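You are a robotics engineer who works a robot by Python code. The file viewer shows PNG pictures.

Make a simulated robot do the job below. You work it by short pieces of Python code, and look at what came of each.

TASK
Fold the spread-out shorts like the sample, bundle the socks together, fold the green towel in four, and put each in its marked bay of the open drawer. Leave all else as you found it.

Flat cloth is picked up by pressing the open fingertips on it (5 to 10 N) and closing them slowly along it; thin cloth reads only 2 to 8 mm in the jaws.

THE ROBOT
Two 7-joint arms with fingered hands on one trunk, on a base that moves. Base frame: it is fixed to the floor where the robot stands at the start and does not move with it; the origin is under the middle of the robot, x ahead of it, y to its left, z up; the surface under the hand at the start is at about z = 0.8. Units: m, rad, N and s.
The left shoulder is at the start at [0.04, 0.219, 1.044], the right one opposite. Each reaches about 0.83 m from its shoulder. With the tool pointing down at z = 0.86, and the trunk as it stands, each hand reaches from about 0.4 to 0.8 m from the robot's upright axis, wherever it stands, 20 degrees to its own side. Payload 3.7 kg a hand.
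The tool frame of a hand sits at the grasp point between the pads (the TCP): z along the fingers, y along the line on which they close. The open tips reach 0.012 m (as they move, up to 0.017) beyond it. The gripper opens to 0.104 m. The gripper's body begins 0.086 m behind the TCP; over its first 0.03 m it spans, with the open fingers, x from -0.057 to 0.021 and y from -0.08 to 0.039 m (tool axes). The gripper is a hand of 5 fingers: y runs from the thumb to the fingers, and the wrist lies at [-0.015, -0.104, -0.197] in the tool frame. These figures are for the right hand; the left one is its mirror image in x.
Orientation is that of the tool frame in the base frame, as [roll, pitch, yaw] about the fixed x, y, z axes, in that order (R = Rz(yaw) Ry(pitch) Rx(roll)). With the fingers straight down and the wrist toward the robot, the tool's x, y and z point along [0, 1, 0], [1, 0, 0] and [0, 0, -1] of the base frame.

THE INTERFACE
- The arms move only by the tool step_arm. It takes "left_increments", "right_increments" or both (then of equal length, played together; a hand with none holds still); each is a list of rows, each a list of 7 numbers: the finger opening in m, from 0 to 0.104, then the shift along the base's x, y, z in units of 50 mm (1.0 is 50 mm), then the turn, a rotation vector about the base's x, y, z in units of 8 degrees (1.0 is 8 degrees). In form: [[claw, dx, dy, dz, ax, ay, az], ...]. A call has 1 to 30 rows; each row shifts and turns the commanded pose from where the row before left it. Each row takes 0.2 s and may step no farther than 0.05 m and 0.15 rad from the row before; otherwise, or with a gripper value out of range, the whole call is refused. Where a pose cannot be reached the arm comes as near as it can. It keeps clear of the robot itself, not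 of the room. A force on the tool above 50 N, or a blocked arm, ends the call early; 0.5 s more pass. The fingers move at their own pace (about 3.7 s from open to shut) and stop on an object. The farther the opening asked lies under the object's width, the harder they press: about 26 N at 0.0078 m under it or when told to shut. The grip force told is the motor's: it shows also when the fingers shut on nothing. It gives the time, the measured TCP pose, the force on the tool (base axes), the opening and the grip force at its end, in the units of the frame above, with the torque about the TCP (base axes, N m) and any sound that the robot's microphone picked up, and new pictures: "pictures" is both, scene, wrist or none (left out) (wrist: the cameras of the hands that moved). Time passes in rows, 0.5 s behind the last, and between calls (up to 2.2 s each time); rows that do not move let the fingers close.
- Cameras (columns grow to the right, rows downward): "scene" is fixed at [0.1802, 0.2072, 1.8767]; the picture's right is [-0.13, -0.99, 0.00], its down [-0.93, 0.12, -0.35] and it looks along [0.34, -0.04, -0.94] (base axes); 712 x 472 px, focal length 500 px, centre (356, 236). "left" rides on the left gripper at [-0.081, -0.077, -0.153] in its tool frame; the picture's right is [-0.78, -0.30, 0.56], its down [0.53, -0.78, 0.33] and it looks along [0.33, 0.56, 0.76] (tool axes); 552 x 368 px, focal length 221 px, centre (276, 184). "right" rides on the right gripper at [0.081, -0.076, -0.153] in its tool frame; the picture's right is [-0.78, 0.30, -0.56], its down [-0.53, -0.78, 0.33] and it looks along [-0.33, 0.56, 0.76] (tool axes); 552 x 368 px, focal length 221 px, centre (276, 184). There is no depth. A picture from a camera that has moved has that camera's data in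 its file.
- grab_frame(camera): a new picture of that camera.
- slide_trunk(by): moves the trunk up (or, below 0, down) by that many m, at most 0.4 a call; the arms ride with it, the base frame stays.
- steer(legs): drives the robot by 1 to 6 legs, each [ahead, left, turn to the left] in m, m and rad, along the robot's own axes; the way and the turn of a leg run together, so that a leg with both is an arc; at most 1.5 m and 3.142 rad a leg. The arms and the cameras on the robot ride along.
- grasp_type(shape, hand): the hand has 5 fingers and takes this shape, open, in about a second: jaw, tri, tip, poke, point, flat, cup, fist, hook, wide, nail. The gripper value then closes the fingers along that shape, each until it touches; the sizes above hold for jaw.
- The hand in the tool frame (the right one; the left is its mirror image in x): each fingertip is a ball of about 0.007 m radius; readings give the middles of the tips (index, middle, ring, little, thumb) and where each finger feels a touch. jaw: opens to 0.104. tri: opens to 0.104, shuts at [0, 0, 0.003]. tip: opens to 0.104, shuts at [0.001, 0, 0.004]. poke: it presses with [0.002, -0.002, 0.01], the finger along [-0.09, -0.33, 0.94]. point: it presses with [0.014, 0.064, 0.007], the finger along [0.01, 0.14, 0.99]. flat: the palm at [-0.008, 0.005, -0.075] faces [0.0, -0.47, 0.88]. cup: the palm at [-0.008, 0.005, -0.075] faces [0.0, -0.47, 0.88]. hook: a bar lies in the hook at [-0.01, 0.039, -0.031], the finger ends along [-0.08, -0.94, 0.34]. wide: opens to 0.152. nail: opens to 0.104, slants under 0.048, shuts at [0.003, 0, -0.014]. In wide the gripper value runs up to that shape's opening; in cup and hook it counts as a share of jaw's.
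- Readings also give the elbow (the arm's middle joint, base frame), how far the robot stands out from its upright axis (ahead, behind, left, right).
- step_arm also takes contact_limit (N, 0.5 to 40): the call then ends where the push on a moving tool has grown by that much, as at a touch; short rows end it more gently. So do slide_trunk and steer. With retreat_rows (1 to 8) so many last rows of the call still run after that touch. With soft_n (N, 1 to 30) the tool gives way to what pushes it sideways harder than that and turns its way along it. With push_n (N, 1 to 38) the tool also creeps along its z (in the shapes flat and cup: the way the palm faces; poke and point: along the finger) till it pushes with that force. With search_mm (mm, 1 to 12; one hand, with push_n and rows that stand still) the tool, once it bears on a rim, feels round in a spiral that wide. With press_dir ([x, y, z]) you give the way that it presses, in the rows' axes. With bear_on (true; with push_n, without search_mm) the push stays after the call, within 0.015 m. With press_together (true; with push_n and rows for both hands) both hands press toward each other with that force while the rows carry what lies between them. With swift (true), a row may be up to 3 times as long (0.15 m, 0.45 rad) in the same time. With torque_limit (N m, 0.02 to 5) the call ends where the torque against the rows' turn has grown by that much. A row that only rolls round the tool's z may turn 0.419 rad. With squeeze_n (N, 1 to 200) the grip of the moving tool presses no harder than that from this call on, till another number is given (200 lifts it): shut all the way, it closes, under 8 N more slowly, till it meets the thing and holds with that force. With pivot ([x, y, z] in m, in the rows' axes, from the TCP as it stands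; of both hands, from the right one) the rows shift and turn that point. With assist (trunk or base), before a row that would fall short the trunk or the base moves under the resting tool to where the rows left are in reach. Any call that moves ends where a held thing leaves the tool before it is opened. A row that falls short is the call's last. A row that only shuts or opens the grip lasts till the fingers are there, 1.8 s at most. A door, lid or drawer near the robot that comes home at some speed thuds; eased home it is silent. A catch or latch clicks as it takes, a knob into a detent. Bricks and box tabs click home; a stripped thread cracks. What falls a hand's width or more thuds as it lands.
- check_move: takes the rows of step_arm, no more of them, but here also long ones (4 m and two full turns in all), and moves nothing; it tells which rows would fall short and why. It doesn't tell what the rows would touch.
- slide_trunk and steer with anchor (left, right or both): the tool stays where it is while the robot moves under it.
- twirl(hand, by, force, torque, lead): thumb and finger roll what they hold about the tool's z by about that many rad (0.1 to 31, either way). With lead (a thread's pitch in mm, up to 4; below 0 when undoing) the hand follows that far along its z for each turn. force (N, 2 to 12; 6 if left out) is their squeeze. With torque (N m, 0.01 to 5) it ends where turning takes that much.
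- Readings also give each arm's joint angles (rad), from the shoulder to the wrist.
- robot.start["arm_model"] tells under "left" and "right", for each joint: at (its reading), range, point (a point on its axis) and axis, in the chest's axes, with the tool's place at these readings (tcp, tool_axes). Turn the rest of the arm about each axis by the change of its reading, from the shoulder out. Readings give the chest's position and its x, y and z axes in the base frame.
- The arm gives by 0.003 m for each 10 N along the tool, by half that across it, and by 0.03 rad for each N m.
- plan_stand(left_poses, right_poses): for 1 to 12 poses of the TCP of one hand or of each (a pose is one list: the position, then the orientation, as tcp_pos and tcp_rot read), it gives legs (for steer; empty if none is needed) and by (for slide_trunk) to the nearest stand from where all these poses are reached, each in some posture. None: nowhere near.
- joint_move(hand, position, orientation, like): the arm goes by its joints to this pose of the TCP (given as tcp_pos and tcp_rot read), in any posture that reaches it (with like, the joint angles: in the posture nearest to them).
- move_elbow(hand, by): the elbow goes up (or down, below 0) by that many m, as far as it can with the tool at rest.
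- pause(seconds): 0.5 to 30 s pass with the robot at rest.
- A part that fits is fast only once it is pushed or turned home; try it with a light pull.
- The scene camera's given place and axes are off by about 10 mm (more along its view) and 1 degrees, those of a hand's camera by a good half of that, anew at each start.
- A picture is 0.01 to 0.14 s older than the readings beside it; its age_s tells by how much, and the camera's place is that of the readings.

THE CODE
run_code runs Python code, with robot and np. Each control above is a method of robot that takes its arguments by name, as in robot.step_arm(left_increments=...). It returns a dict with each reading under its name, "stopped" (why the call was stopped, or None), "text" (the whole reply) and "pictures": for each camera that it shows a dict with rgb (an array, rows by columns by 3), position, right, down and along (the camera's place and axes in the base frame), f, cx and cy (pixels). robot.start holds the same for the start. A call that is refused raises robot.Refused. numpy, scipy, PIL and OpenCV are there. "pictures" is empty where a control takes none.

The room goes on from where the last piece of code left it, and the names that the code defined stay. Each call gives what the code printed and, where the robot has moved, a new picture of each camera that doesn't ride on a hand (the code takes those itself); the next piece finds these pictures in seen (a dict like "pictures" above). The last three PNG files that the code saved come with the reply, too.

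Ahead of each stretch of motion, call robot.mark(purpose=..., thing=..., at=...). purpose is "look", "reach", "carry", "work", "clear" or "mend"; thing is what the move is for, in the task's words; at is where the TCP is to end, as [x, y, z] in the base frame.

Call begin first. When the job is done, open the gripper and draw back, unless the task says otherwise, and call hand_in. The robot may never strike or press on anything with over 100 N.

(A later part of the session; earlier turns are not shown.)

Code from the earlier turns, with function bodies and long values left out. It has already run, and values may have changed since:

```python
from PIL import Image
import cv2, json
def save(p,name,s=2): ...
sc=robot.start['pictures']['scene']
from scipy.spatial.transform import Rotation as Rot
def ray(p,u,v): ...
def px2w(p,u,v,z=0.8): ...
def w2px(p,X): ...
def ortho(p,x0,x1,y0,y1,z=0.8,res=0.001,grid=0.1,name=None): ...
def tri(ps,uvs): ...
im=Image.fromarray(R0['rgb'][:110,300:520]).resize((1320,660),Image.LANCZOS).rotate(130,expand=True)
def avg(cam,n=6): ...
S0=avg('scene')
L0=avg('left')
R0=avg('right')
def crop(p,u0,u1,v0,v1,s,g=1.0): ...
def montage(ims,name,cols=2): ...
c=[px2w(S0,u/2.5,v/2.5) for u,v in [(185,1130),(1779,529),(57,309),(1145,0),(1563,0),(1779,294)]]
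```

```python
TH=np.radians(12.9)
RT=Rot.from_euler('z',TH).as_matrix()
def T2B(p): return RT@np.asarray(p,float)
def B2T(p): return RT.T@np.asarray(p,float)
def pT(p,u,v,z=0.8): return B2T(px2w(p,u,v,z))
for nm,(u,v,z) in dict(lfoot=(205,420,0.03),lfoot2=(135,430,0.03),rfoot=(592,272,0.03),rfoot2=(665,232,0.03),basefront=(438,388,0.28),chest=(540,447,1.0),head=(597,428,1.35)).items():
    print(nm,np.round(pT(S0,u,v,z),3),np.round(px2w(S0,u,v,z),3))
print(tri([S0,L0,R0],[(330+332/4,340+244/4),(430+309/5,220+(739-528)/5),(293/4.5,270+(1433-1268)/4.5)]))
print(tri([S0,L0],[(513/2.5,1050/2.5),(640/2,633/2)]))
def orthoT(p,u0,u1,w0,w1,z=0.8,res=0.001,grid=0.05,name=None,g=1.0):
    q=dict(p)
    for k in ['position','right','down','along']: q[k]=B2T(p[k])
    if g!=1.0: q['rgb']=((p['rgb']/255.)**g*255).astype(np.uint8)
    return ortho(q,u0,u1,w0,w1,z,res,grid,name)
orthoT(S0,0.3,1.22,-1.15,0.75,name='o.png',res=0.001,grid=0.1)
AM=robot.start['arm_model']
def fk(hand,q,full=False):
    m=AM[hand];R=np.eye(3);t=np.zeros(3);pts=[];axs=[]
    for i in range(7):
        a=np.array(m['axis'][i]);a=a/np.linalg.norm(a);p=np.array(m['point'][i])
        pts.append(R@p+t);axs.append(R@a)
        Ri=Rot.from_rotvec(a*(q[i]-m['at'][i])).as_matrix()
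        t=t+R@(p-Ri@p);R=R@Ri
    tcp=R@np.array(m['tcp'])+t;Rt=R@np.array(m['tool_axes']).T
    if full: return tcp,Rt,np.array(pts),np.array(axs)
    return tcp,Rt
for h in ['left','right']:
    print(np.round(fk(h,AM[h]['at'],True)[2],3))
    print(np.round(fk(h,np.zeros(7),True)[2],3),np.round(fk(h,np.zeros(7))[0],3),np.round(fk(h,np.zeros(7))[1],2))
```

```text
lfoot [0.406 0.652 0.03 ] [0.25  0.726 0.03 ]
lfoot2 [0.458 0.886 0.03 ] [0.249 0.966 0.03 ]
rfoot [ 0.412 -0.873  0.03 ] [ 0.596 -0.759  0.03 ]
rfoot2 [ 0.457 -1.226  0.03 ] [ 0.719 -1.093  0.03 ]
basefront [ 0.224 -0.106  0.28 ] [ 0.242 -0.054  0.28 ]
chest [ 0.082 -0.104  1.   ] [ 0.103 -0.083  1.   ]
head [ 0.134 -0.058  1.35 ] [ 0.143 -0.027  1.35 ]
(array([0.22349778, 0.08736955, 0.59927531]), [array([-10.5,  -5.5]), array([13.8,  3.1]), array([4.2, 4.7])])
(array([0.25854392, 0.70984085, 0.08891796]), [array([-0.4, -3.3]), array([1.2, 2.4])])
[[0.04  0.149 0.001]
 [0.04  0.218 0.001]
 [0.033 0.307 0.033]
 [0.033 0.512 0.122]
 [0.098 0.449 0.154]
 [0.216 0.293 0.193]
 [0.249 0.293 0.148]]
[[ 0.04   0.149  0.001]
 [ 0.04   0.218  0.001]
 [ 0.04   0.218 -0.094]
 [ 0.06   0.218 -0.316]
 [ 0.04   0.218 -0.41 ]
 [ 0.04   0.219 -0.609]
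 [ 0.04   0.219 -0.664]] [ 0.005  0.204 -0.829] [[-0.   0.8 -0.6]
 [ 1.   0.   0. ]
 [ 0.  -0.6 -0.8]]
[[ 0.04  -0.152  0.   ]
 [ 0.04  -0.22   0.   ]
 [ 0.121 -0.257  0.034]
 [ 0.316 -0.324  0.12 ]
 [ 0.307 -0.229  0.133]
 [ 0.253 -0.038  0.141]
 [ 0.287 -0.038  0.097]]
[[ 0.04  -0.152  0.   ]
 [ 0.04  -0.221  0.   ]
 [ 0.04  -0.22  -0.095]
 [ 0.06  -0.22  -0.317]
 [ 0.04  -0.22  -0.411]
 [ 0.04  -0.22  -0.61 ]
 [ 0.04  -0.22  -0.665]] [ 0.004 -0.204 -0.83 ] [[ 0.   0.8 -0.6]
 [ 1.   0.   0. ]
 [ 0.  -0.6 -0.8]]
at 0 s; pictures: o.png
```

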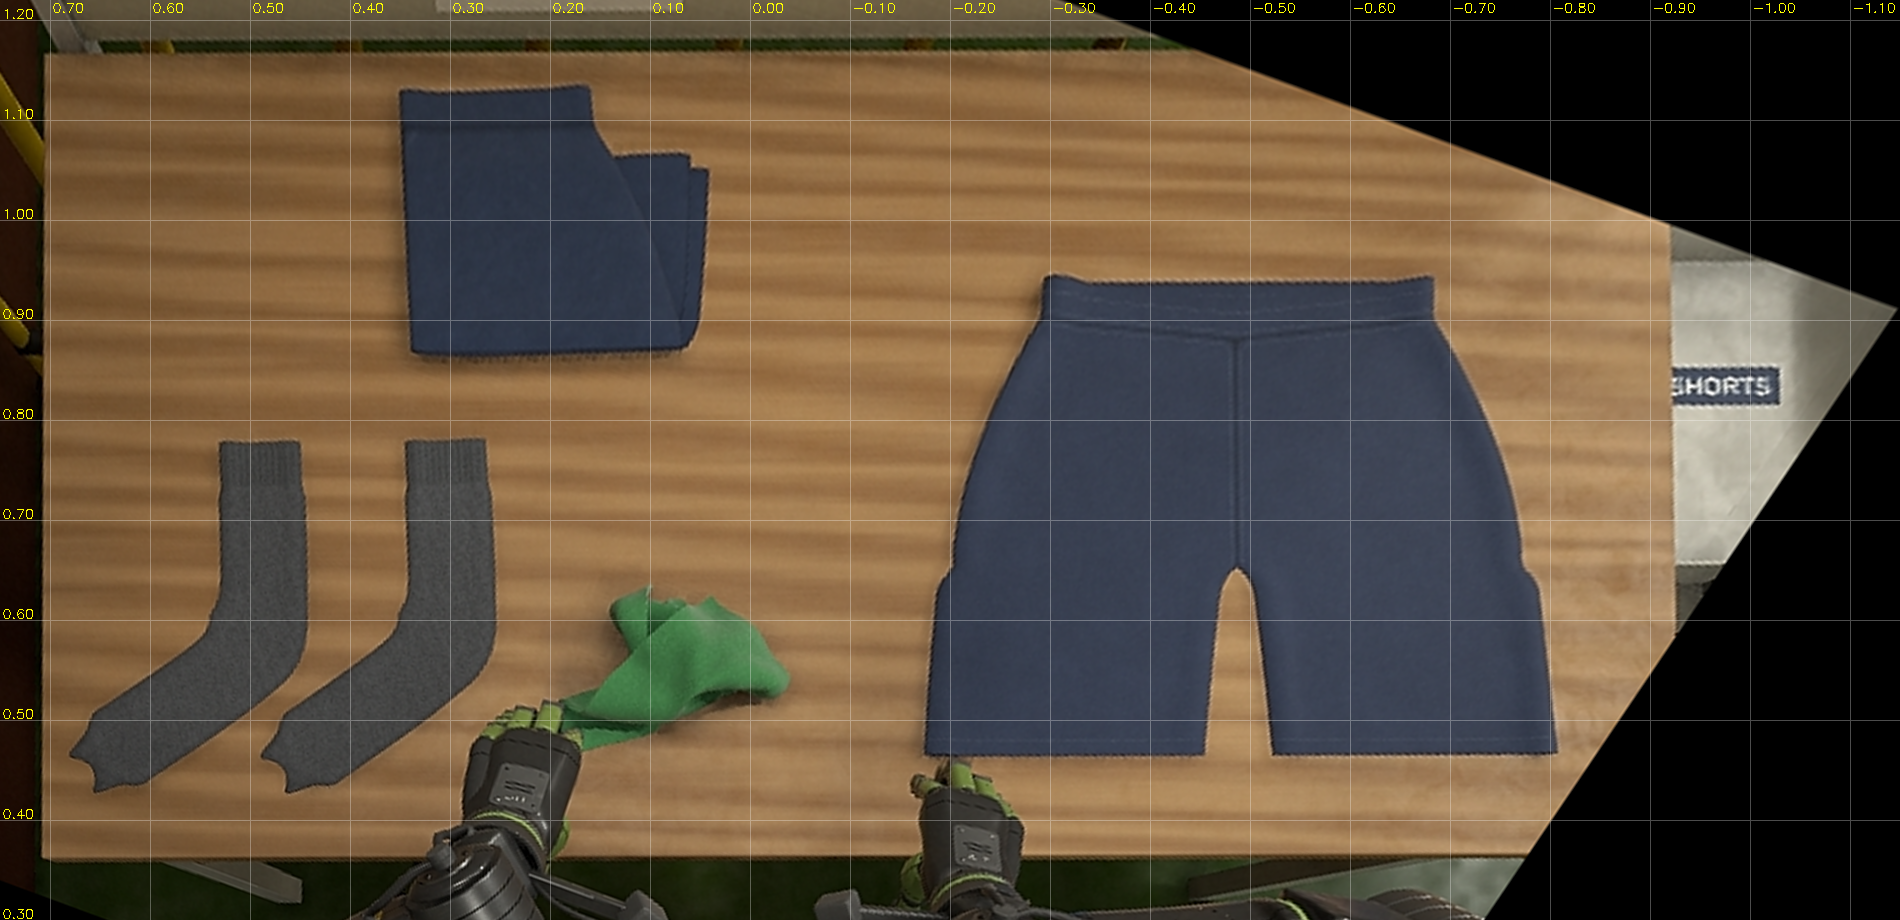

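```python
def onwall(p,u,v,U=1.185):
    o=B2T(p['position']);d=B2T(ray(p,u,v));return o+d*(U-o[0])/d[0]
print(onwall(R0,815/2,160/2),onwall(R0,1000/2,35/2),onwall(S0,813/2.5,24/2.5))
from scipy.optimize import least_squares
RD=np.array([[0,1,0],[1,0,0],[0,0,-1.]])  # columns: tool x,y,z when y points along +u
def RtT(yaw=0,pitch=0,roll=0):
    # table frame. yaw: y turned to the left (deg). pitch>0: fingers tilt toward tool y (hand comes lower, from behind). roll>0: about table u axis (fingers point left)
    return Rot.from_euler('x',roll,degrees=True).as_matrix()@Rot.from_euler('z',yaw,degrees=True).as_matrix()@Rot.from_euler('y',-pitch,degrees=True).as_matrix()@RD
WR={'right':np.array([-0.015,-0.104,-0.197]),'left':np.array([0.015,-0.104,-0.197])}
CAM={'right':np.array([0.081,-0.076,-0.153]),'left':np.array([-0.081,-0.077,-0.153])}
def segd(a,b,c,d):
    t=np.linspace(0,1,8)[:,None];P=a+(b-a)*t;v=d-c;s=np.clip(((P-c)@v)/max(v@v,1e-9),0,1)[:,None]
    return np.linalg.norm(P-(c+s*v),axis=1).min()
def armgeom(hand,pos,R,stand,swiv):
    # all in table frame; stand=(u,w,heading deg,chest z). swiv: 0 elbow down, 90 out
    sg=1 if hand=='left' else -1
    Rz=Rot.from_euler('z',stand[2],degrees=True).as_matrix();o=np.array([stand[0],stand[1],stand[3]])
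    S=o+Rz@np.array([0.04,sg*0.219,0]);W=pos+R@WR[hand];d=np.linalg.norm(W-S)
    a,b=0.317,0.294;dd=min(d,a+b-1e-4);x=(a*a-b*b+dd*dd)/(2*dd);r=np.sqrt(max(a*a-x*x,0));n=(W-S)/d
    dn=np.array([0,0,-1.]);dn=dn-n*(dn@n);dn/=np.linalg.norm(dn);out=np.cross(n,dn)*sg
    E=S+n*x+r*(np.cos(np.radians(swiv))*dn+np.sin(np.radians(swiv))*out)
    fl=R@np.array([0,0.6,0.8]);fa=(W-E)/np.linalg.norm(W-E);bend=np.degrees(np.arccos(fl@fa))
    caps=[(S,E,0.055),(E,W,0.05),(W,pos+R@np.array([0,0,-0.05]),0.05),(pos+R@CAM[hand],pos+R@CAM[hand],0.03)]
    ch=[(o+Rz@np.array([0,s*0.07,-0.4]),o+Rz@np.array([0,s*0.07,0.05]),0.115) for s in(-1,1)]+[(o+np.array([0,0,0.1]),o+np.array([0,0,0.35]),0.13)]
    cc=min(segd(c[0],c[1],k[0],k[1])-c[2]-k[2] for c in caps[1:] for k in ch)
    return dict(d=d,bend=bend,caps=caps,chest=cc,E=E)
def both(stand,pl,Rl,pr,Rr,sl=90,sr=90):
    A=armgeom('left',np.array(pl),Rl,stand,sl);B=armgeom('right',np.array(pr),Rr,stand,sr)
    c=min(segd(a[0],a[1],b[0],b[1])-a[2]-b[2] for a in A['caps'] for b in B['caps'])
    return np.round([A['d'],A['bend'],A['chest'],B['d'],B['bend'],B['chest'],c],3)
print(armgeom('left',np.array([0.5,0.2,0.8]),RtT(),(0,0,0,1.04),90)['E'],armgeom('right',np.array([0.5,-0.2,0.8]),RtT(),(0,0,0,1.04),90)['E'])
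np.set_printoptions(suppress=True,linewidth=160)
for st in [(0.17,-0.58,-20,1.1),(0.17,-0.58,-30,1.1),(0.19,-0.62,-15,1.1),(0.15,-0.6,-35,1.1),(0.17,-0.65,-20,1.1),(0.17,-0.65,-25,1.15)]:
  for yr in (0,30):
    print(st,yr,both(st,(0.92,-0.655,0.81),RtT(0),(0.495,-0.775,0.81),RtT(yr)),both(st,(0.92,-0.6,0.91),RtT(0),(0.495,-0.70,0.96),RtT(yr)))
print()
for st in [(0.17,-0.15,-30,1.1),(0.17,-0.15,-40,1.1),(0.15,-0.1,-45,1.1),(0.15,-0.2,-45,1.1),(0.17,-0.2,-20,1.1),(0.19,-0.25,-15,1.1)]:
  for yr in (0,30):
    print(st,yr,both(st,(0.92,-0.39,0.91),RtT(0),(0.495,-0.33,0.96),RtT(yr)),both(st,(0.92,-0.315,0.82),RtT(0,0,-20),(0.495,-0.2,0.82),RtT(yr,0,-20)))
```

```text
[ 1.185      -0.73672063  0.88927109] [ 1.185      -0.73743427  1.18583232] [ 1.185      -0.10847031  0.86803941]
[0.24022439 0.46360253 1.01615057] [ 0.24022439 -0.46360253  1.01615057]
(0.17, -0.58, -20, 1.1) 0 [ 0.597 53.944  0.232  0.275 72.715  0.119  0.201] [ 0.569 64.355  0.26   0.278 91.14   0.083  0.147]
(0.17, -0.58, -20, 1.1) 30 [ 0.597 53.944  0.232  0.298 50.722  0.116  0.249] [ 0.569 64.355  0.26   0.288 68.318  0.091  0.196]
(0.17, -0.58, -30, 1.1) 0 [ 0.56  59.602  0.269  0.31  68.503  0.131  0.22 ] [ 0.531 67.88   0.286  0.31  86.526  0.083  0.139]
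(0.17, -0.58, -30, 1.1) 30 [ 0.56  59.602  0.269  0.334 48.622  0.129  0.268] [ 0.531 67.88   0.286  0.323 65.538  0.091  0.182]
(0.19, -0.62, -15, 1.1) 0 [ 0.582 55.396  0.238  0.244 82.189  0.077  0.199] [ 0.556 64.487  0.262  0.259 99.574  0.046  0.13 ]
(0.19, -0.62, -15, 1.1) 30 [ 0.582 55.396  0.238  0.258 56.923  0.079  0.249] [ 0.556 64.487  0.262  0.259 75.098  0.062  0.174]
(0.15, -0.6, -35, 1.1) 0 [ 0.552 58.764  0.282  0.347 66.816  0.129  0.199] [ 0.527 66.539  0.295  0.35  84.043  0.09   0.113]
(0.15, -0.6, -35, 1.1) 30 [ 0.552 58.764  0.282  0.369 47.961  0.137  0.244] [ 0.527 66.539  0.295  0.362 64.407  0.09   0.153]
(0.17, -0.65, -20, 1.1) 0 [ 0.571 55.198  0.258  0.286 80.706  0.091  0.181] [ 0.548 63.495  0.277  0.306 96.771  0.054  0.101]
(0.17, -0.65, -20, 1.1) 30 [ 0.571 55.198  0.258  0.296 56.803  0.099  0.227] [ 0.548 63.495  0.277  0.304 73.844  0.067  0.143]
(0.17, -0.65, -25, 1.15) 0 [ 0.563 52.092  0.265  0.321 74.123  0.097  0.197] [ 0.532 60.677  0.287  0.316 91.089  0.066  0.096]
(0.17, -0.65, -25, 1.15) 30 [ 0.563 52.092  0.265  0.332 50.711  0.1    0.241] [ 0.532 60.677  0.287  0.315 68.41   0.061  0.134]

(0.17, -0.15, -30, 1.1) 0 [ 0.638 62.845  0.206  0.302 80.622  0.118  0.067] [  0.571  44.315   0.261   0.375 100.524   0.03    0.069]
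(0.17, -0.15, -30, 1.1) 30 [ 0.638 62.845  0.206  0.324 61.8    0.118  0.092] [ 0.571 44.315  0.261  0.365 81.179  0.041  0.099]
(0.17, -0.15, -40, 1.1) 0 [ 0.6   67.403  0.247  0.336 76.684  0.11   0.094] [ 0.535 47.418  0.286  0.395 95.723  0.018  0.058]
(0.17, -0.15, -40, 1.1) 30 [ 0.6   67.403  0.247  0.361 60.225  0.118  0.131] [ 0.535 47.418  0.286  0.39  77.038  0.03   0.094]
(0.15, -0.1, -45, 1.1) 0 [ 0.628 63.545  0.235  0.377 69.551  0.151  0.077] [ 0.558 46.407  0.283  0.402 88.514  0.049  0.08 ]
(0.15, -0.1, -45, 1.1) 30 [ 0.628 63.545  0.235  0.409 58.359  0.162  0.098] [ 0.558 46.407  0.283  0.406 70.849  0.056  0.108]
(0.15, -0.2, -45, 1.1) 0 [ 0.569 69.972  0.279  0.374 77.478  0.096  0.071] [ 0.518 45.759  0.297  0.446 92.309  0.022  0.013]
(0.15, -0.2, -45, 1.1) 30 [ 0.569 69.972  0.279  0.393 60.848  0.095  0.124] [ 0.518 45.759  0.297  0.439 74.925  0.047  0.045]
(0.17, -0.2, -20, 1.1) 0 [ 0.648 61.324  0.191  0.275 90.132  0.088  0.043] [  0.588  41.338   0.243   0.386 105.881   0.032   0.036]
(0.17, -0.2, -20, 1.1) 30 [ 0.648 61.324  0.191  0.287 67.485  0.095  0.077] [ 0.588 41.338  0.243  0.367 86.937  0.05   0.07 ]
(0.19, -0.25, -15, 1.1) 0 [ 0.623 60.239  0.186  0.259 99.574  0.046  0.02 ] [  0.571  41.805   0.249   0.402 109.712   0.021   0.019]
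(0.19, -0.25, -15, 1.1) 30 [ 0.623 60.239  0.186  0.259 75.098  0.062  0.06 ] [ 0.571 41.805  0.249  0.375 91.59   0.04   0.051]
at 0 s; pictures: none, as the robot has not moved
```

```python
CAX={'right':dict(right=[-0.78,0.30,-0.56],down=[-0.53,-0.78,0.33],along=[-0.33,0.56,0.76]),'left':dict(right=[-0.78,-0.30,0.56],down=[0.53,-0.78,0.33],along=[0.33,0.56,0.76])}
def vcam(hand,pos,R):
    p={k:R@np.array(v) for k,v in CAX[hand].items()};p['position']=np.array(pos)+R@CAM[hand];p.update(f=221.,cx=276.,cy=184.);return p
sign=np.array([[1.185,-0.737,0.88],[1.185,-0.737,1.19],[1.185,-0.108,1.19],[1.185,-0.108,0.88]])
def rel(stand,pT_):  # table pose -> robot-relative
    Rz=Rot.from_euler('z',stand[2],degrees=True).as_matrix();return Rz.T@(np.array(pT_)-np.array([stand[0],stand[1],0]))
ST1=(0.165,-0.58,-27,1.1)
print(rel(ST1,(0.495,-0.775,0.95)),rel(ST1,(0.92,-0.655,0.95)))
for pos in [(0.42,-0.10,1.0)]:
  for yaw in (0,15,30,44):
    for pitch in (0,15,25,35):
        print(yaw,pitch,np.round(w2px(vcam('right',pos,RtT(yaw,pitch)),sign)).tolist())
```

```text
[ 0.3825603  -0.02392941  0.95      ] [0.70675921 0.27593734 0.95      ]
0 0 [[435.0, 139.0], [547.0, 90.0], [436.0, -107.0], [329.0, 22.0]]
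0 15 [[390.0, 168.0], [465.0, 122.0], [357.0, -13.0], [288.0, 74.0]]
0 25 [[367.0, 187.0], [427.0, 141.0], [322.0, 29.0], [265.0, 103.0]]
0 35 [[348.0, 207.0], [397.0, 161.0], [295.0, 64.0], [245.0, 131.0]]
15 0 [[465.0, 199.0], [596.0, 168.0], [483.0, -25.0], [368.0, 70.0]]
15 15 [[426.0, 218.0], [517.0, 179.0], [400.0, 39.0], [325.0, 111.0]]
15 25 [[406.0, 232.0], [479.0, 189.0], [363.0, 72.0], [303.0, 136.0]]
15 35 [[390.0, 249.0], [449.0, 201.0], [334.0, 100.0], [283.0, 160.0]]
30 0 [[493.0, 269.0], [659.0, 265.0], [526.0, 46.0], [400.0, 117.0]]
30 15 [[466.0, 282.0], [588.0, 254.0], [442.0, 88.0], [359.0, 149.0]]
30 25 [[452.0, 293.0], [551.0, 252.0], [404.0, 112.0], [337.0, 170.0]]
30 35 [[441.0, 306.0], [520.0, 255.0], [374.0, 134.0], [318.0, 191.0]]
44 0 [[522.0, 355.0], [746.0, 397.0], [567.0, 113.0], [426.0, 165.0]]
44 15 [[514.0, 367.0], [693.0, 363.0], [484.0, 135.0], [388.0, 189.0]]
44 25 [[512.0, 377.0], [660.0, 346.0], [446.0, 151.0], [368.0, 206.0]]
44 35 [[512.0, 388.0], [630.0, 334.0], [415.0, 167.0], [351.0, 224.0]]
at 0 s; pictures: none, as the robot has not moved
```

```python
from scipy.spatial.transform import Slerp
from scipy.interpolate import PchipInterpolator
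ST={'r':robot.start}
def upd(r):
    if 'left_tcp_pos' in r: ST['r']={**ST['r'],**r}
    return r
def cur(h):
    r=ST['r'];return B2T(r[h+'_tcp_pos']),RT.T@Rot.from_euler('xyz',r[h+'_tcp_rot']).as_matrix()
def stand():
    r=ST['r'];x,y,hd=r['robot x, y, heading'];p=B2T([x,y,0]);return (p[0],p[1],np.degrees(hd-TH),r['chest position'][2])
CMD={'left':0.104,'right':0.104}
def ang(R):
    y=R[:,1];z=R[:,2];return np.round([np.degrees(np.arctan2(y[1],y[0])),np.degrees(np.arccos(-z[2]))],1)
def show(r=None):
    r=r or ST['r']
    if r.get('stopped'): print('STOPPED:',r['stopped'])
    for h in ['left','right']:
        p,R=cur(h);q=ST['r']
        print(h,np.round(p,4),'yaw,tilt',ang(R),'open',q[h+'_opening'],'gf',q[h+'_grip_force'],'F',np.round(B2T(q[h+'_contact_force']),1),'elbow',np.round(B2T(q[h+'_elbow']),2),'q',np.round(q[h+'_joint angles'],2))
    print('stand',np.round(stand(),3),'t',ST['r']['time_s'])
    for l in r['text'].split('\n'):
        if not l.startswith(('left_tcp','right_tcp','left_con','right_con','left_tor','right_tor','left_op','right_op','left_gr','right_gr','left_sh','right_sh','left_fingertips','right_fingertips','left_j','right_j','left_el','right_el','time_s','chest','robot x','stands','trunk tr')): print('  |',l)
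def mkrows(paths,n=None,v=0.03,wv=0.10,ease=True,start=None):
    # paths: {hand:[(pos,R,open),...]} equal numbers of waypoints; None keeps the former value
    W={}
    for h,ws in paths.items():
        p,R=(start or {}).get(h,cur(h))[:2];o=CMD[h];L=[(p,R,o)]
        for w in ws:
            w=list(w)+[None]*(3-len(w));p=p if w[0] is None else np.array(w[0],float);R=R if w[1] is None else w[1];o=o if w[2] is None else w[2];L.append((p,R,o))
        W[h]=L
    m=len(L);seg=[]
    for i in range(m-1):
        seg.append(max(1e-3,max(max(np.linalg.norm(L[i+1][0]-L[i][0])/v,Rot.from_matrix(L[i+1][1]@L[i][1].T).magnitude()/wv) for L in W.values())))
    s=np.r_[0,np.cumsum(seg)]
    if n is None: n=max(1,int(np.ceil(s[-1]))+(2 if ease and s[-1]>2 else 0))
    wt=np.ones(n)
    if ease and n>=5: wt[[0,-1]]=0.35;wt[[1,-2]]=0.75
    t=np.r_[0,np.cumsum(wt)]/wt.sum()*s[-1];t[-1]=s[-1];out={}
    for h,L in W.items():
        P=PchipInterpolator(s,np.array([l[0] for l in L]))(t);Rs=Slerp(s,Rot.from_matrix([l[1] for l in L]))(np.clip(t,0,s[-1]))
        O=[L[min(m-1,int(np.searchsorted(s,tt-1e-9)))][2] for tt in t]
        out[h]=[[float(O[i+1])]+list(T2B(P[i+1]-P[i])/0.05)+list(T2B((Rs[i+1]*Rs[i].inv()).as_rotvec())/np.radians(8)) for i in range(n)]
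    return out
def play(rows,hold=0,**kw):
    n=len(next(iter(rows.values())))
    rows={h:[[float(x) for x in r] for r in R]+[[float(R[-1][0]),0,0,0,0,0,0]]*hold for h,R in rows.items()};n+=hold
    for i in range(0,n,30):
        r=upd(robot.step_arm(**{h+'_increments':R[i:i+30] for h,R in rows.items()},**kw))
        for h,R in rows.items(): CMD[h]=R[i:i+30][-1][0]
        if r['stopped']: break
    return r
def chk(rows):
    return robot.check_move(**{h+'_increments':[[float(x) for x in r] for r in R[:30]] for h,R in rows.items()})['text']
def go(left=None,right=None,n=None,v=0.03,wv=0.10,ease=True,hold=0,dry=False,**kw):
    paths={h:w for h,w in (('left',left),('right',right)) if w is not None}
    rows=mkrows(paths,n,v,wv,ease)
    if dry: print(len(next(iter(rows.values()))),'rows:',chk(rows));return rows
    r=play(rows,hold,**kw);show(r);return r
def mark(purpose,thing,at): robot.mark(purpose=purpose,thing=thing,at=[float(x) for x in np.round(T2B(at),3)])
show()
pl=B2T([0.56,0.28,1.0]);pr=B2T([0.39,-0.025,1.0])
go(left=[(pl,RtT(5),0.055)],right=[(pr,RtT(3,24),0.055)],dry=True)
mark('look','folding rules sign',pr)
r=go(left=[(pl,RtT(5),0.055)],right=[(pr,RtT(3,24),0.055)])
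R1=avg('right');L1=avg('left')
def wallview(p,name,U=1.185):
    ws=np.arange(0.0,-0.85,-0.0006);zs=np.arange(1.25,0.8,-0.0006);Wg,Z=np.meshgrid(ws,zs)
    P=np.stack([np.full_like(Z,U),Wg,Z],-1)@RT.T;uv=w2px(p,P).astype(np.float32)
    Image.fromarray(cv2.remap(p['rgb'],uv[...,0],uv[...,1],cv2.INTER_CUBIC)).save(name)
wallview(R1,'sign.png');save(R1,'r.png');save(L1,'l.png')
```

```text
left [0.3744 0.202  1.0366] yaw,tilt [-13.2   0.4] open 0.1036 gf 0.1 F [0. 0. 0.] elbow [0.15 0.49 1.16] q [ 0.2   1.92  0.51  2.36  1.83 -1.37  0.92]
right [ 0.3459 -0.101   0.9869] yaw,tilt [-12.9   0.5] open 0.1036 gf 0.1 F [0. 0. 0.] elbow [ 0.24 -0.38  1.16] q [ 1.97  0.39 -1.4   2.2   1.42 -1.77  1.76]
stand [  0.     -0.001 -12.9     1.043] t 0.0
11 rows: every row is in reach
left fingertips at the last pose, as now bent (base frame): [[0.617, 0.291, 0.998], [0.612, 0.307, 0.997], [0.608, 0.324, 1.001], [0.601, 0.337, 1.02], [0.503, 0.261, 0.999]]
right fingertips at the last pose, as now bent (base frame): [[0.44, -0.005, 1.021], [0.446, -0.021, 1.021], [0.449, -0.038, 1.025], [0.444, -0.055, 1.041], [0.339, -0.04, 0.975]]
left [0.6081 0.1473 0.9993] yaw,tilt [4.6 0.1] open 0.055 gf 0.2 F [-0.4 -0.5 -0.2] elbow [0.3  0.36 1.22] q [-0.7   2.41  0.81  1.65  1.6  -1.11  1.11]
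right [ 0.3756 -0.1116  0.9997] yaw,tilt [ 3.1 23.8] open 0.0542 gf 0.0 F [ 0.1 -0.3  0. ] elbow [ 0.21 -0.43  1.15] q [ 1.97  0.57 -1.5   2.45  0.94 -1.56  1.65]
stand [  0.     -0.001 -12.9     1.043] t 2.7
  | left joints allow a turn about the tool's z of: [1.92, -0.873]
  | right joints allow a turn about the tool's z of: [1.396, -4.363]
at 3 s; pictures: scene, sign.png, r.png, l.png
```

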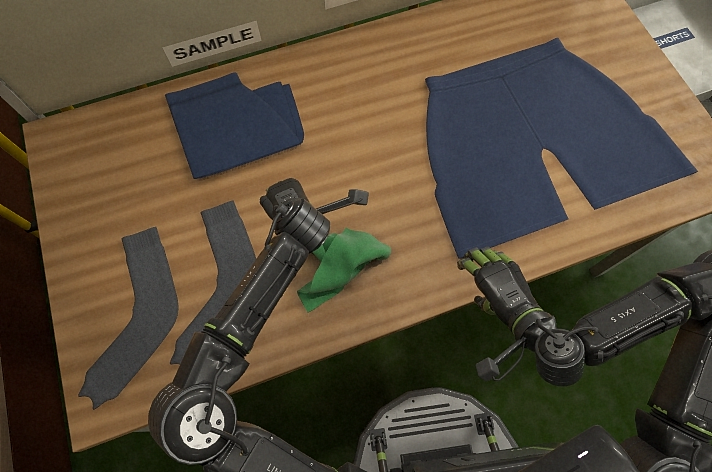

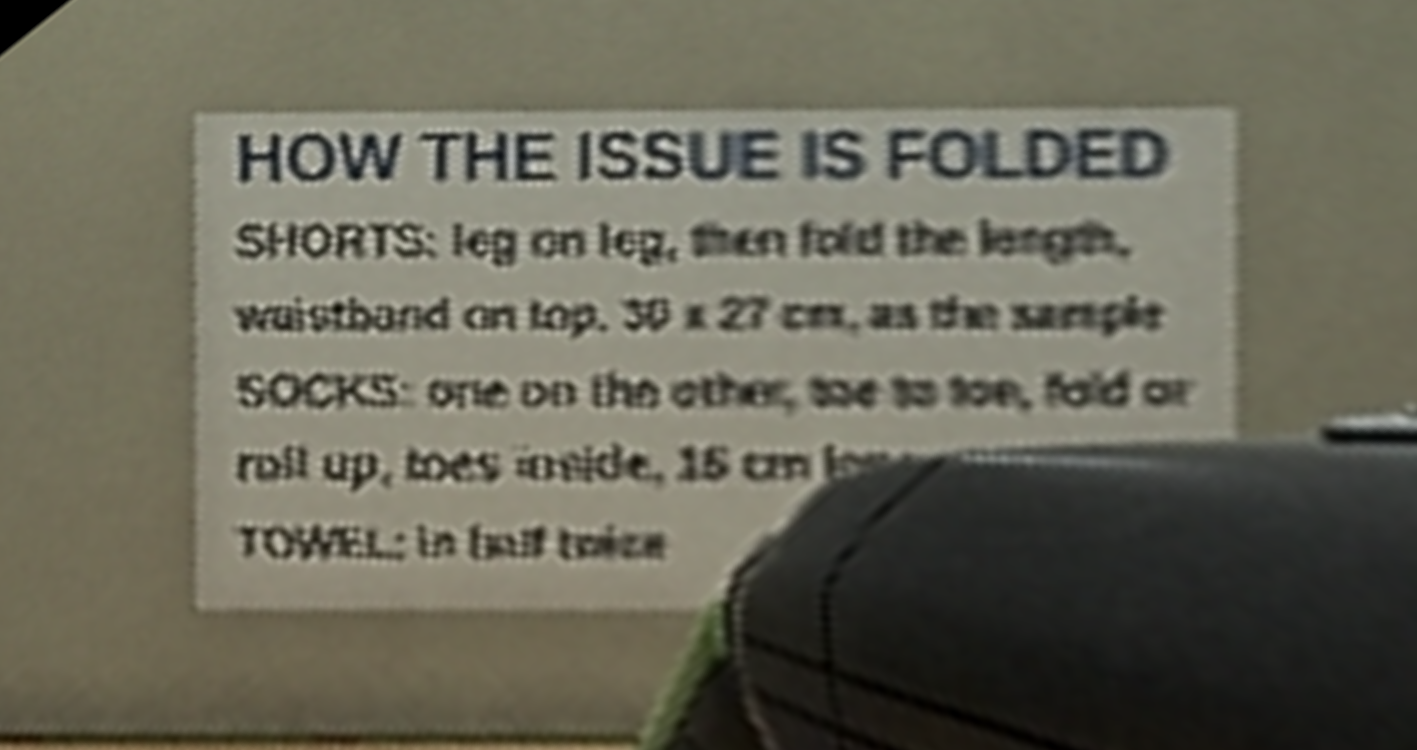

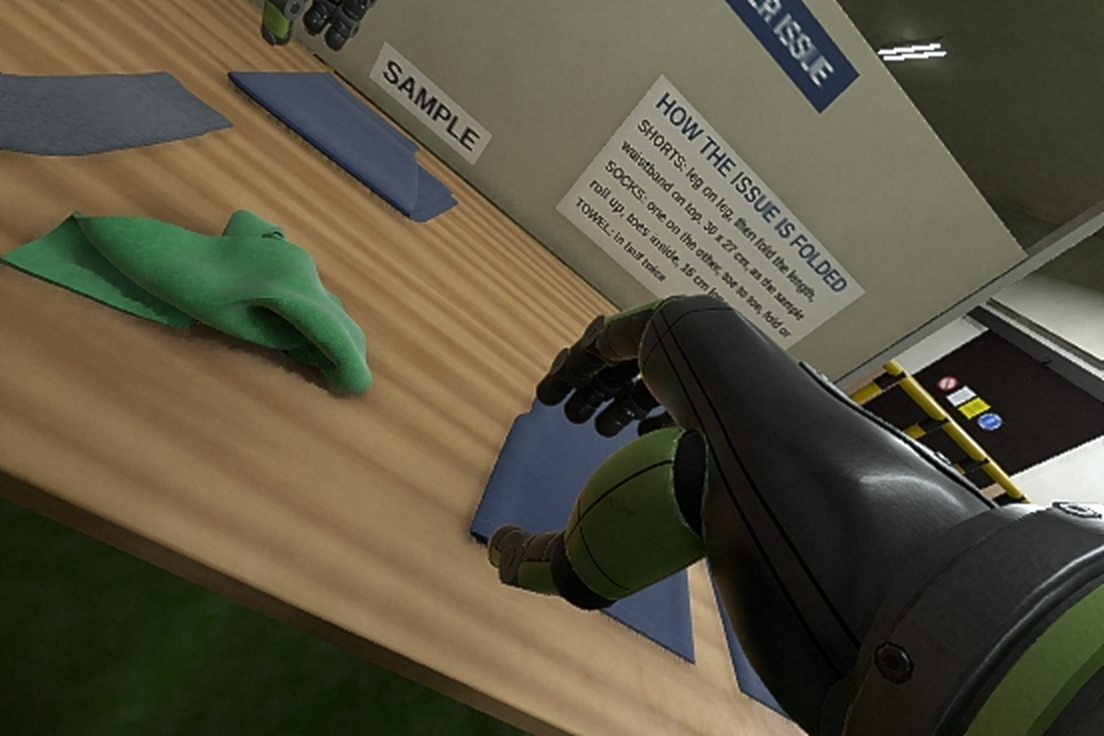

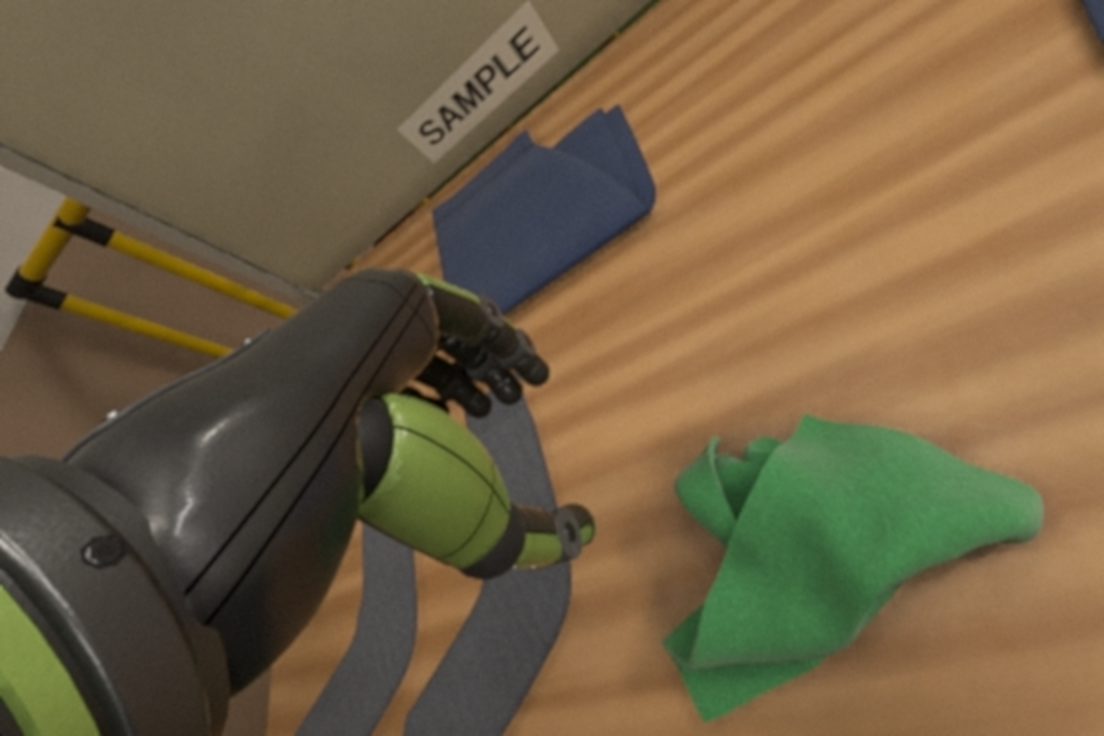

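```python
S1=avg('scene')
def leg(a,b):
    th=np.radians(b[2]-a[2]);h=np.radians(a[2]);d=np.array([[np.cos(h),np.sin(h)],[-np.sin(h),np.cos(h)]])@(np.array(b[:2])-np.array(a[:2]))
    if abs(th)>1e-4:
        V=np.array([[np.sin(th),-(1-np.cos(th))],[1-np.cos(th),np.sin(th)]])/th;d=np.linalg.solve(V,d)
    return [float(d[0]),float(d[1]),float(th)]
def drive(*targets,**kw):
    a=stand();legs=[]
    for b in targets: legs.append(leg(a,b));a=b
    r=upd(robot.steer(legs=legs,**kw));print('legs',np.round(legs,3));show(r);return r
mark('reach','shorts',(0.495,-0.775,0.81))
r=drive((0.10,-0.58,-27))
print(r['text'])
p=r['pictures']['scene'];print({k:v for k,v in p.items() if k!='rgb'})
R2=avg('right');L2=avg('left');save(R2,'r.png');save(L2,'l.png')
```

```text
legs [[ 0.292 -0.512 -0.246]]
left [ 0.7302 -0.5824  0.9995] yaw,tilt [-8.6  0.2] open 0.055 gf 0.1 F [-0.1 -0.1  0.1] elbow [ 0.48 -0.3   1.22] q [-0.7   2.41  0.81  1.64  1.6  -1.11  1.12]
right [ 0.4424 -0.7781  0.9994] yaw,tilt [-10.8  23.8] open 0.0542 gf 0.0 F [-0.2 -0.4 -0.1] elbow [ 0.2  -1.05  1.15] q [ 1.96  0.57 -1.5   2.45  0.94 -1.56  1.65]
stand [  0.107  -0.583 -26.708   1.043] t 6.5
time_s: 6.5
left_tcp_pos: [0.8418, -0.4047, 0.9995]
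left_tcp_rot: [-3.138, 0.002, 1.646]
left_contact_force: [-0.1, -0.1, 0.1]
left_torque: [0.0, -0.01, 0.0]
left_opening: 0.055
left_grip_force: 0.1
left_shape: jaw
left_fingertips: [[-0.0059, 0.0345, 0.0041], [0.0111, 0.0344, 0.0041], [0.0268, 0.0351, -0.0001], [0.0426, 0.037, -0.0124], [0.0002, -0.0366, 0.0034]]
left_joint angles: [-0.705, 2.41, 0.81, 1.642, 1.597, -1.108, 1.119]
left_elbow: [0.5351, -0.1842, 1.2222]
right_tcp_pos: [0.6049, -0.6597, 0.9994]
right_tcp_rot: [2.726, -0.003, 1.609]
right_contact_force: [-0.1, -0.4, -0.1]
right_torque: [0.04, -0.02, 0.05]
right_opening: 0.0542
right_grip_force: 0.0
right_shape: jaw
right_fingertips: [[0.0067, 0.0335, 0.0042], [-0.0105, 0.034, 0.0032], [-0.0272, 0.0351, -0.0003], [-0.0432, 0.0367, -0.012], [-0.0017, -0.0358, 0.0026]]
right_joint angles: [1.965, 0.569, -1.497, 2.45, 0.941, -1.555, 1.653]
right_elbow: [0.4299, -0.975, 1.1518]
trunk travel left (down, up): [-0.281, 0.19]
robot x, y, heading: [0.2347, -0.5444, -0.241]
stands out: [0.63, 0.41, 0.5, 0.43]
chest position: [0.2327, -0.5421, 1.0433]
chest axes: [[0.9714, -0.2376, -0.0017], [0.2376, 0.9714, -0.0004], [0.0018, -0.0001, 1.0]]
{'position': array([0.1802, 0.2072, 1.8767]), 'right': array([-0.1278, -0.9918,  0.    ]), 'down': array([-0.9302,  0.1198, -0.347 ]), 'along': array([ 0.3442, -0.0443, -0.9379]), 'f': 499.9, 'cx': 356.0, 'cy': 236.0, 'age_s': 0.041}
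at 6 s; pictures: scene, r.png, l.png
```

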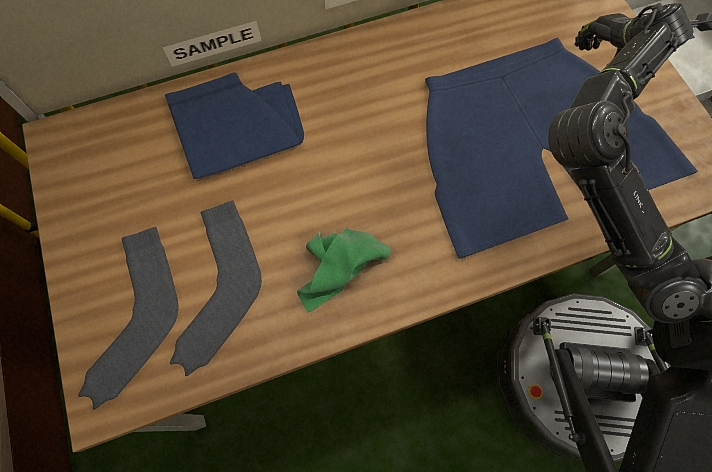

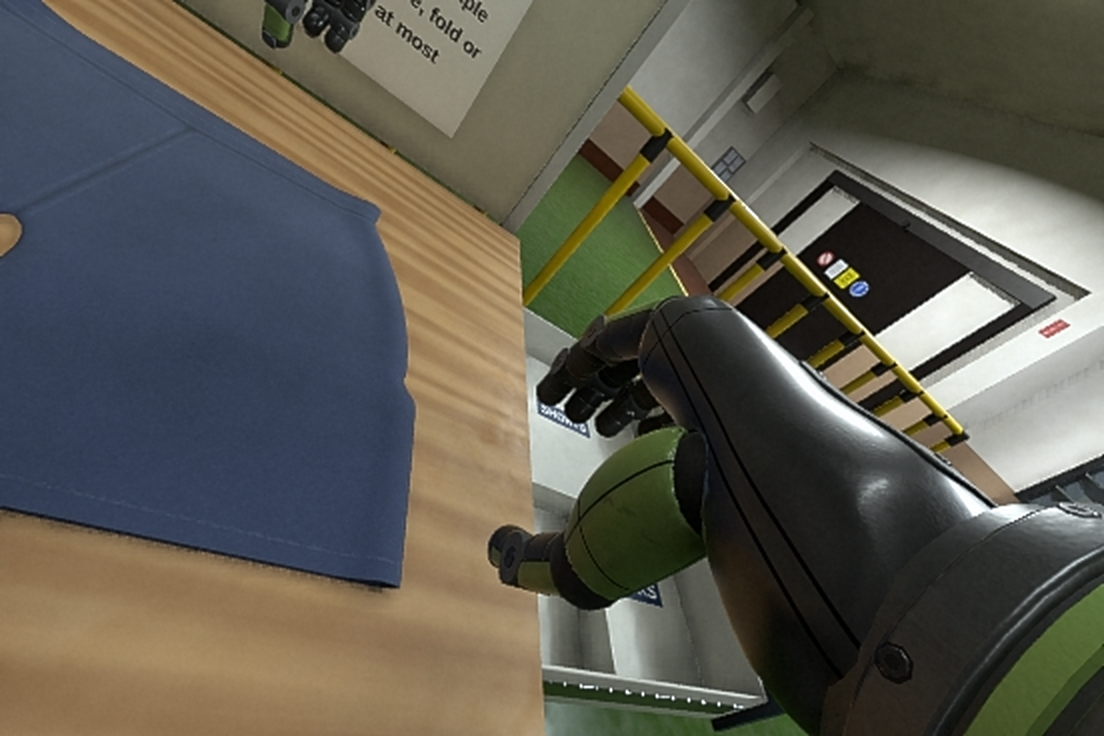

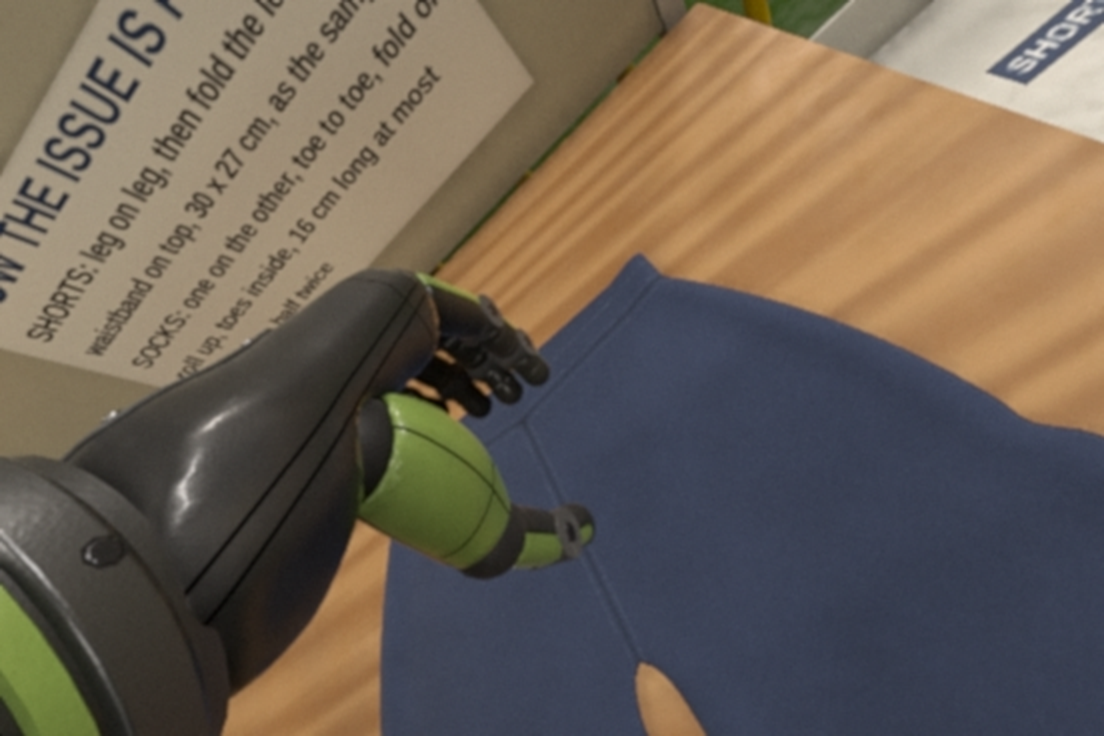

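```python
S2=avg('scene')
crop(S2,480,712,220,472,5,0.55).save('a.png')
a=orthoT(R2,0.35,1.0,-0.95,-0.3,res=0.0008);b=orthoT(L2,0.35,1.0,-0.95,-0.3,res=0.0008)
montage([Image.fromarray(a),Image.fromarray(b)],'o.png')
def triT(ps,uvs):
    X,e=tri(ps,uvs);print(np.round(B2T(X),4),[x.tolist() for x in e]);return B2T(X)
triT([S0,R2,L2],[(1396/2.5,95/2.5),(380/2,210/2),(640/2,254/2)])
triT([S0,R2],[(1744/2.5,430/2.5),(400/2,586/2)])
triT([S0,R2,L2],[(1362/2.5,372/2.5),(22/2,222/2),(644/2,663/2)])
crop(R2,250,400,140,368,5).save('b.png')
```

```text
[ 0.9418 -0.6833  0.8069] [[0.6, -2.2], [-2.8, -0.8], [3.1, -0.5]]
[ 0.4643 -0.8015  0.8047] [[-0.0, -0.1], [-0.1, 0.2]]
[ 0.6549 -0.4898  0.7999] [[-1.1, -1.8], [-5.9, -3.0], [5.7, 0.3]]
at 6 s; pictures: a.png, o.png, b.png
```

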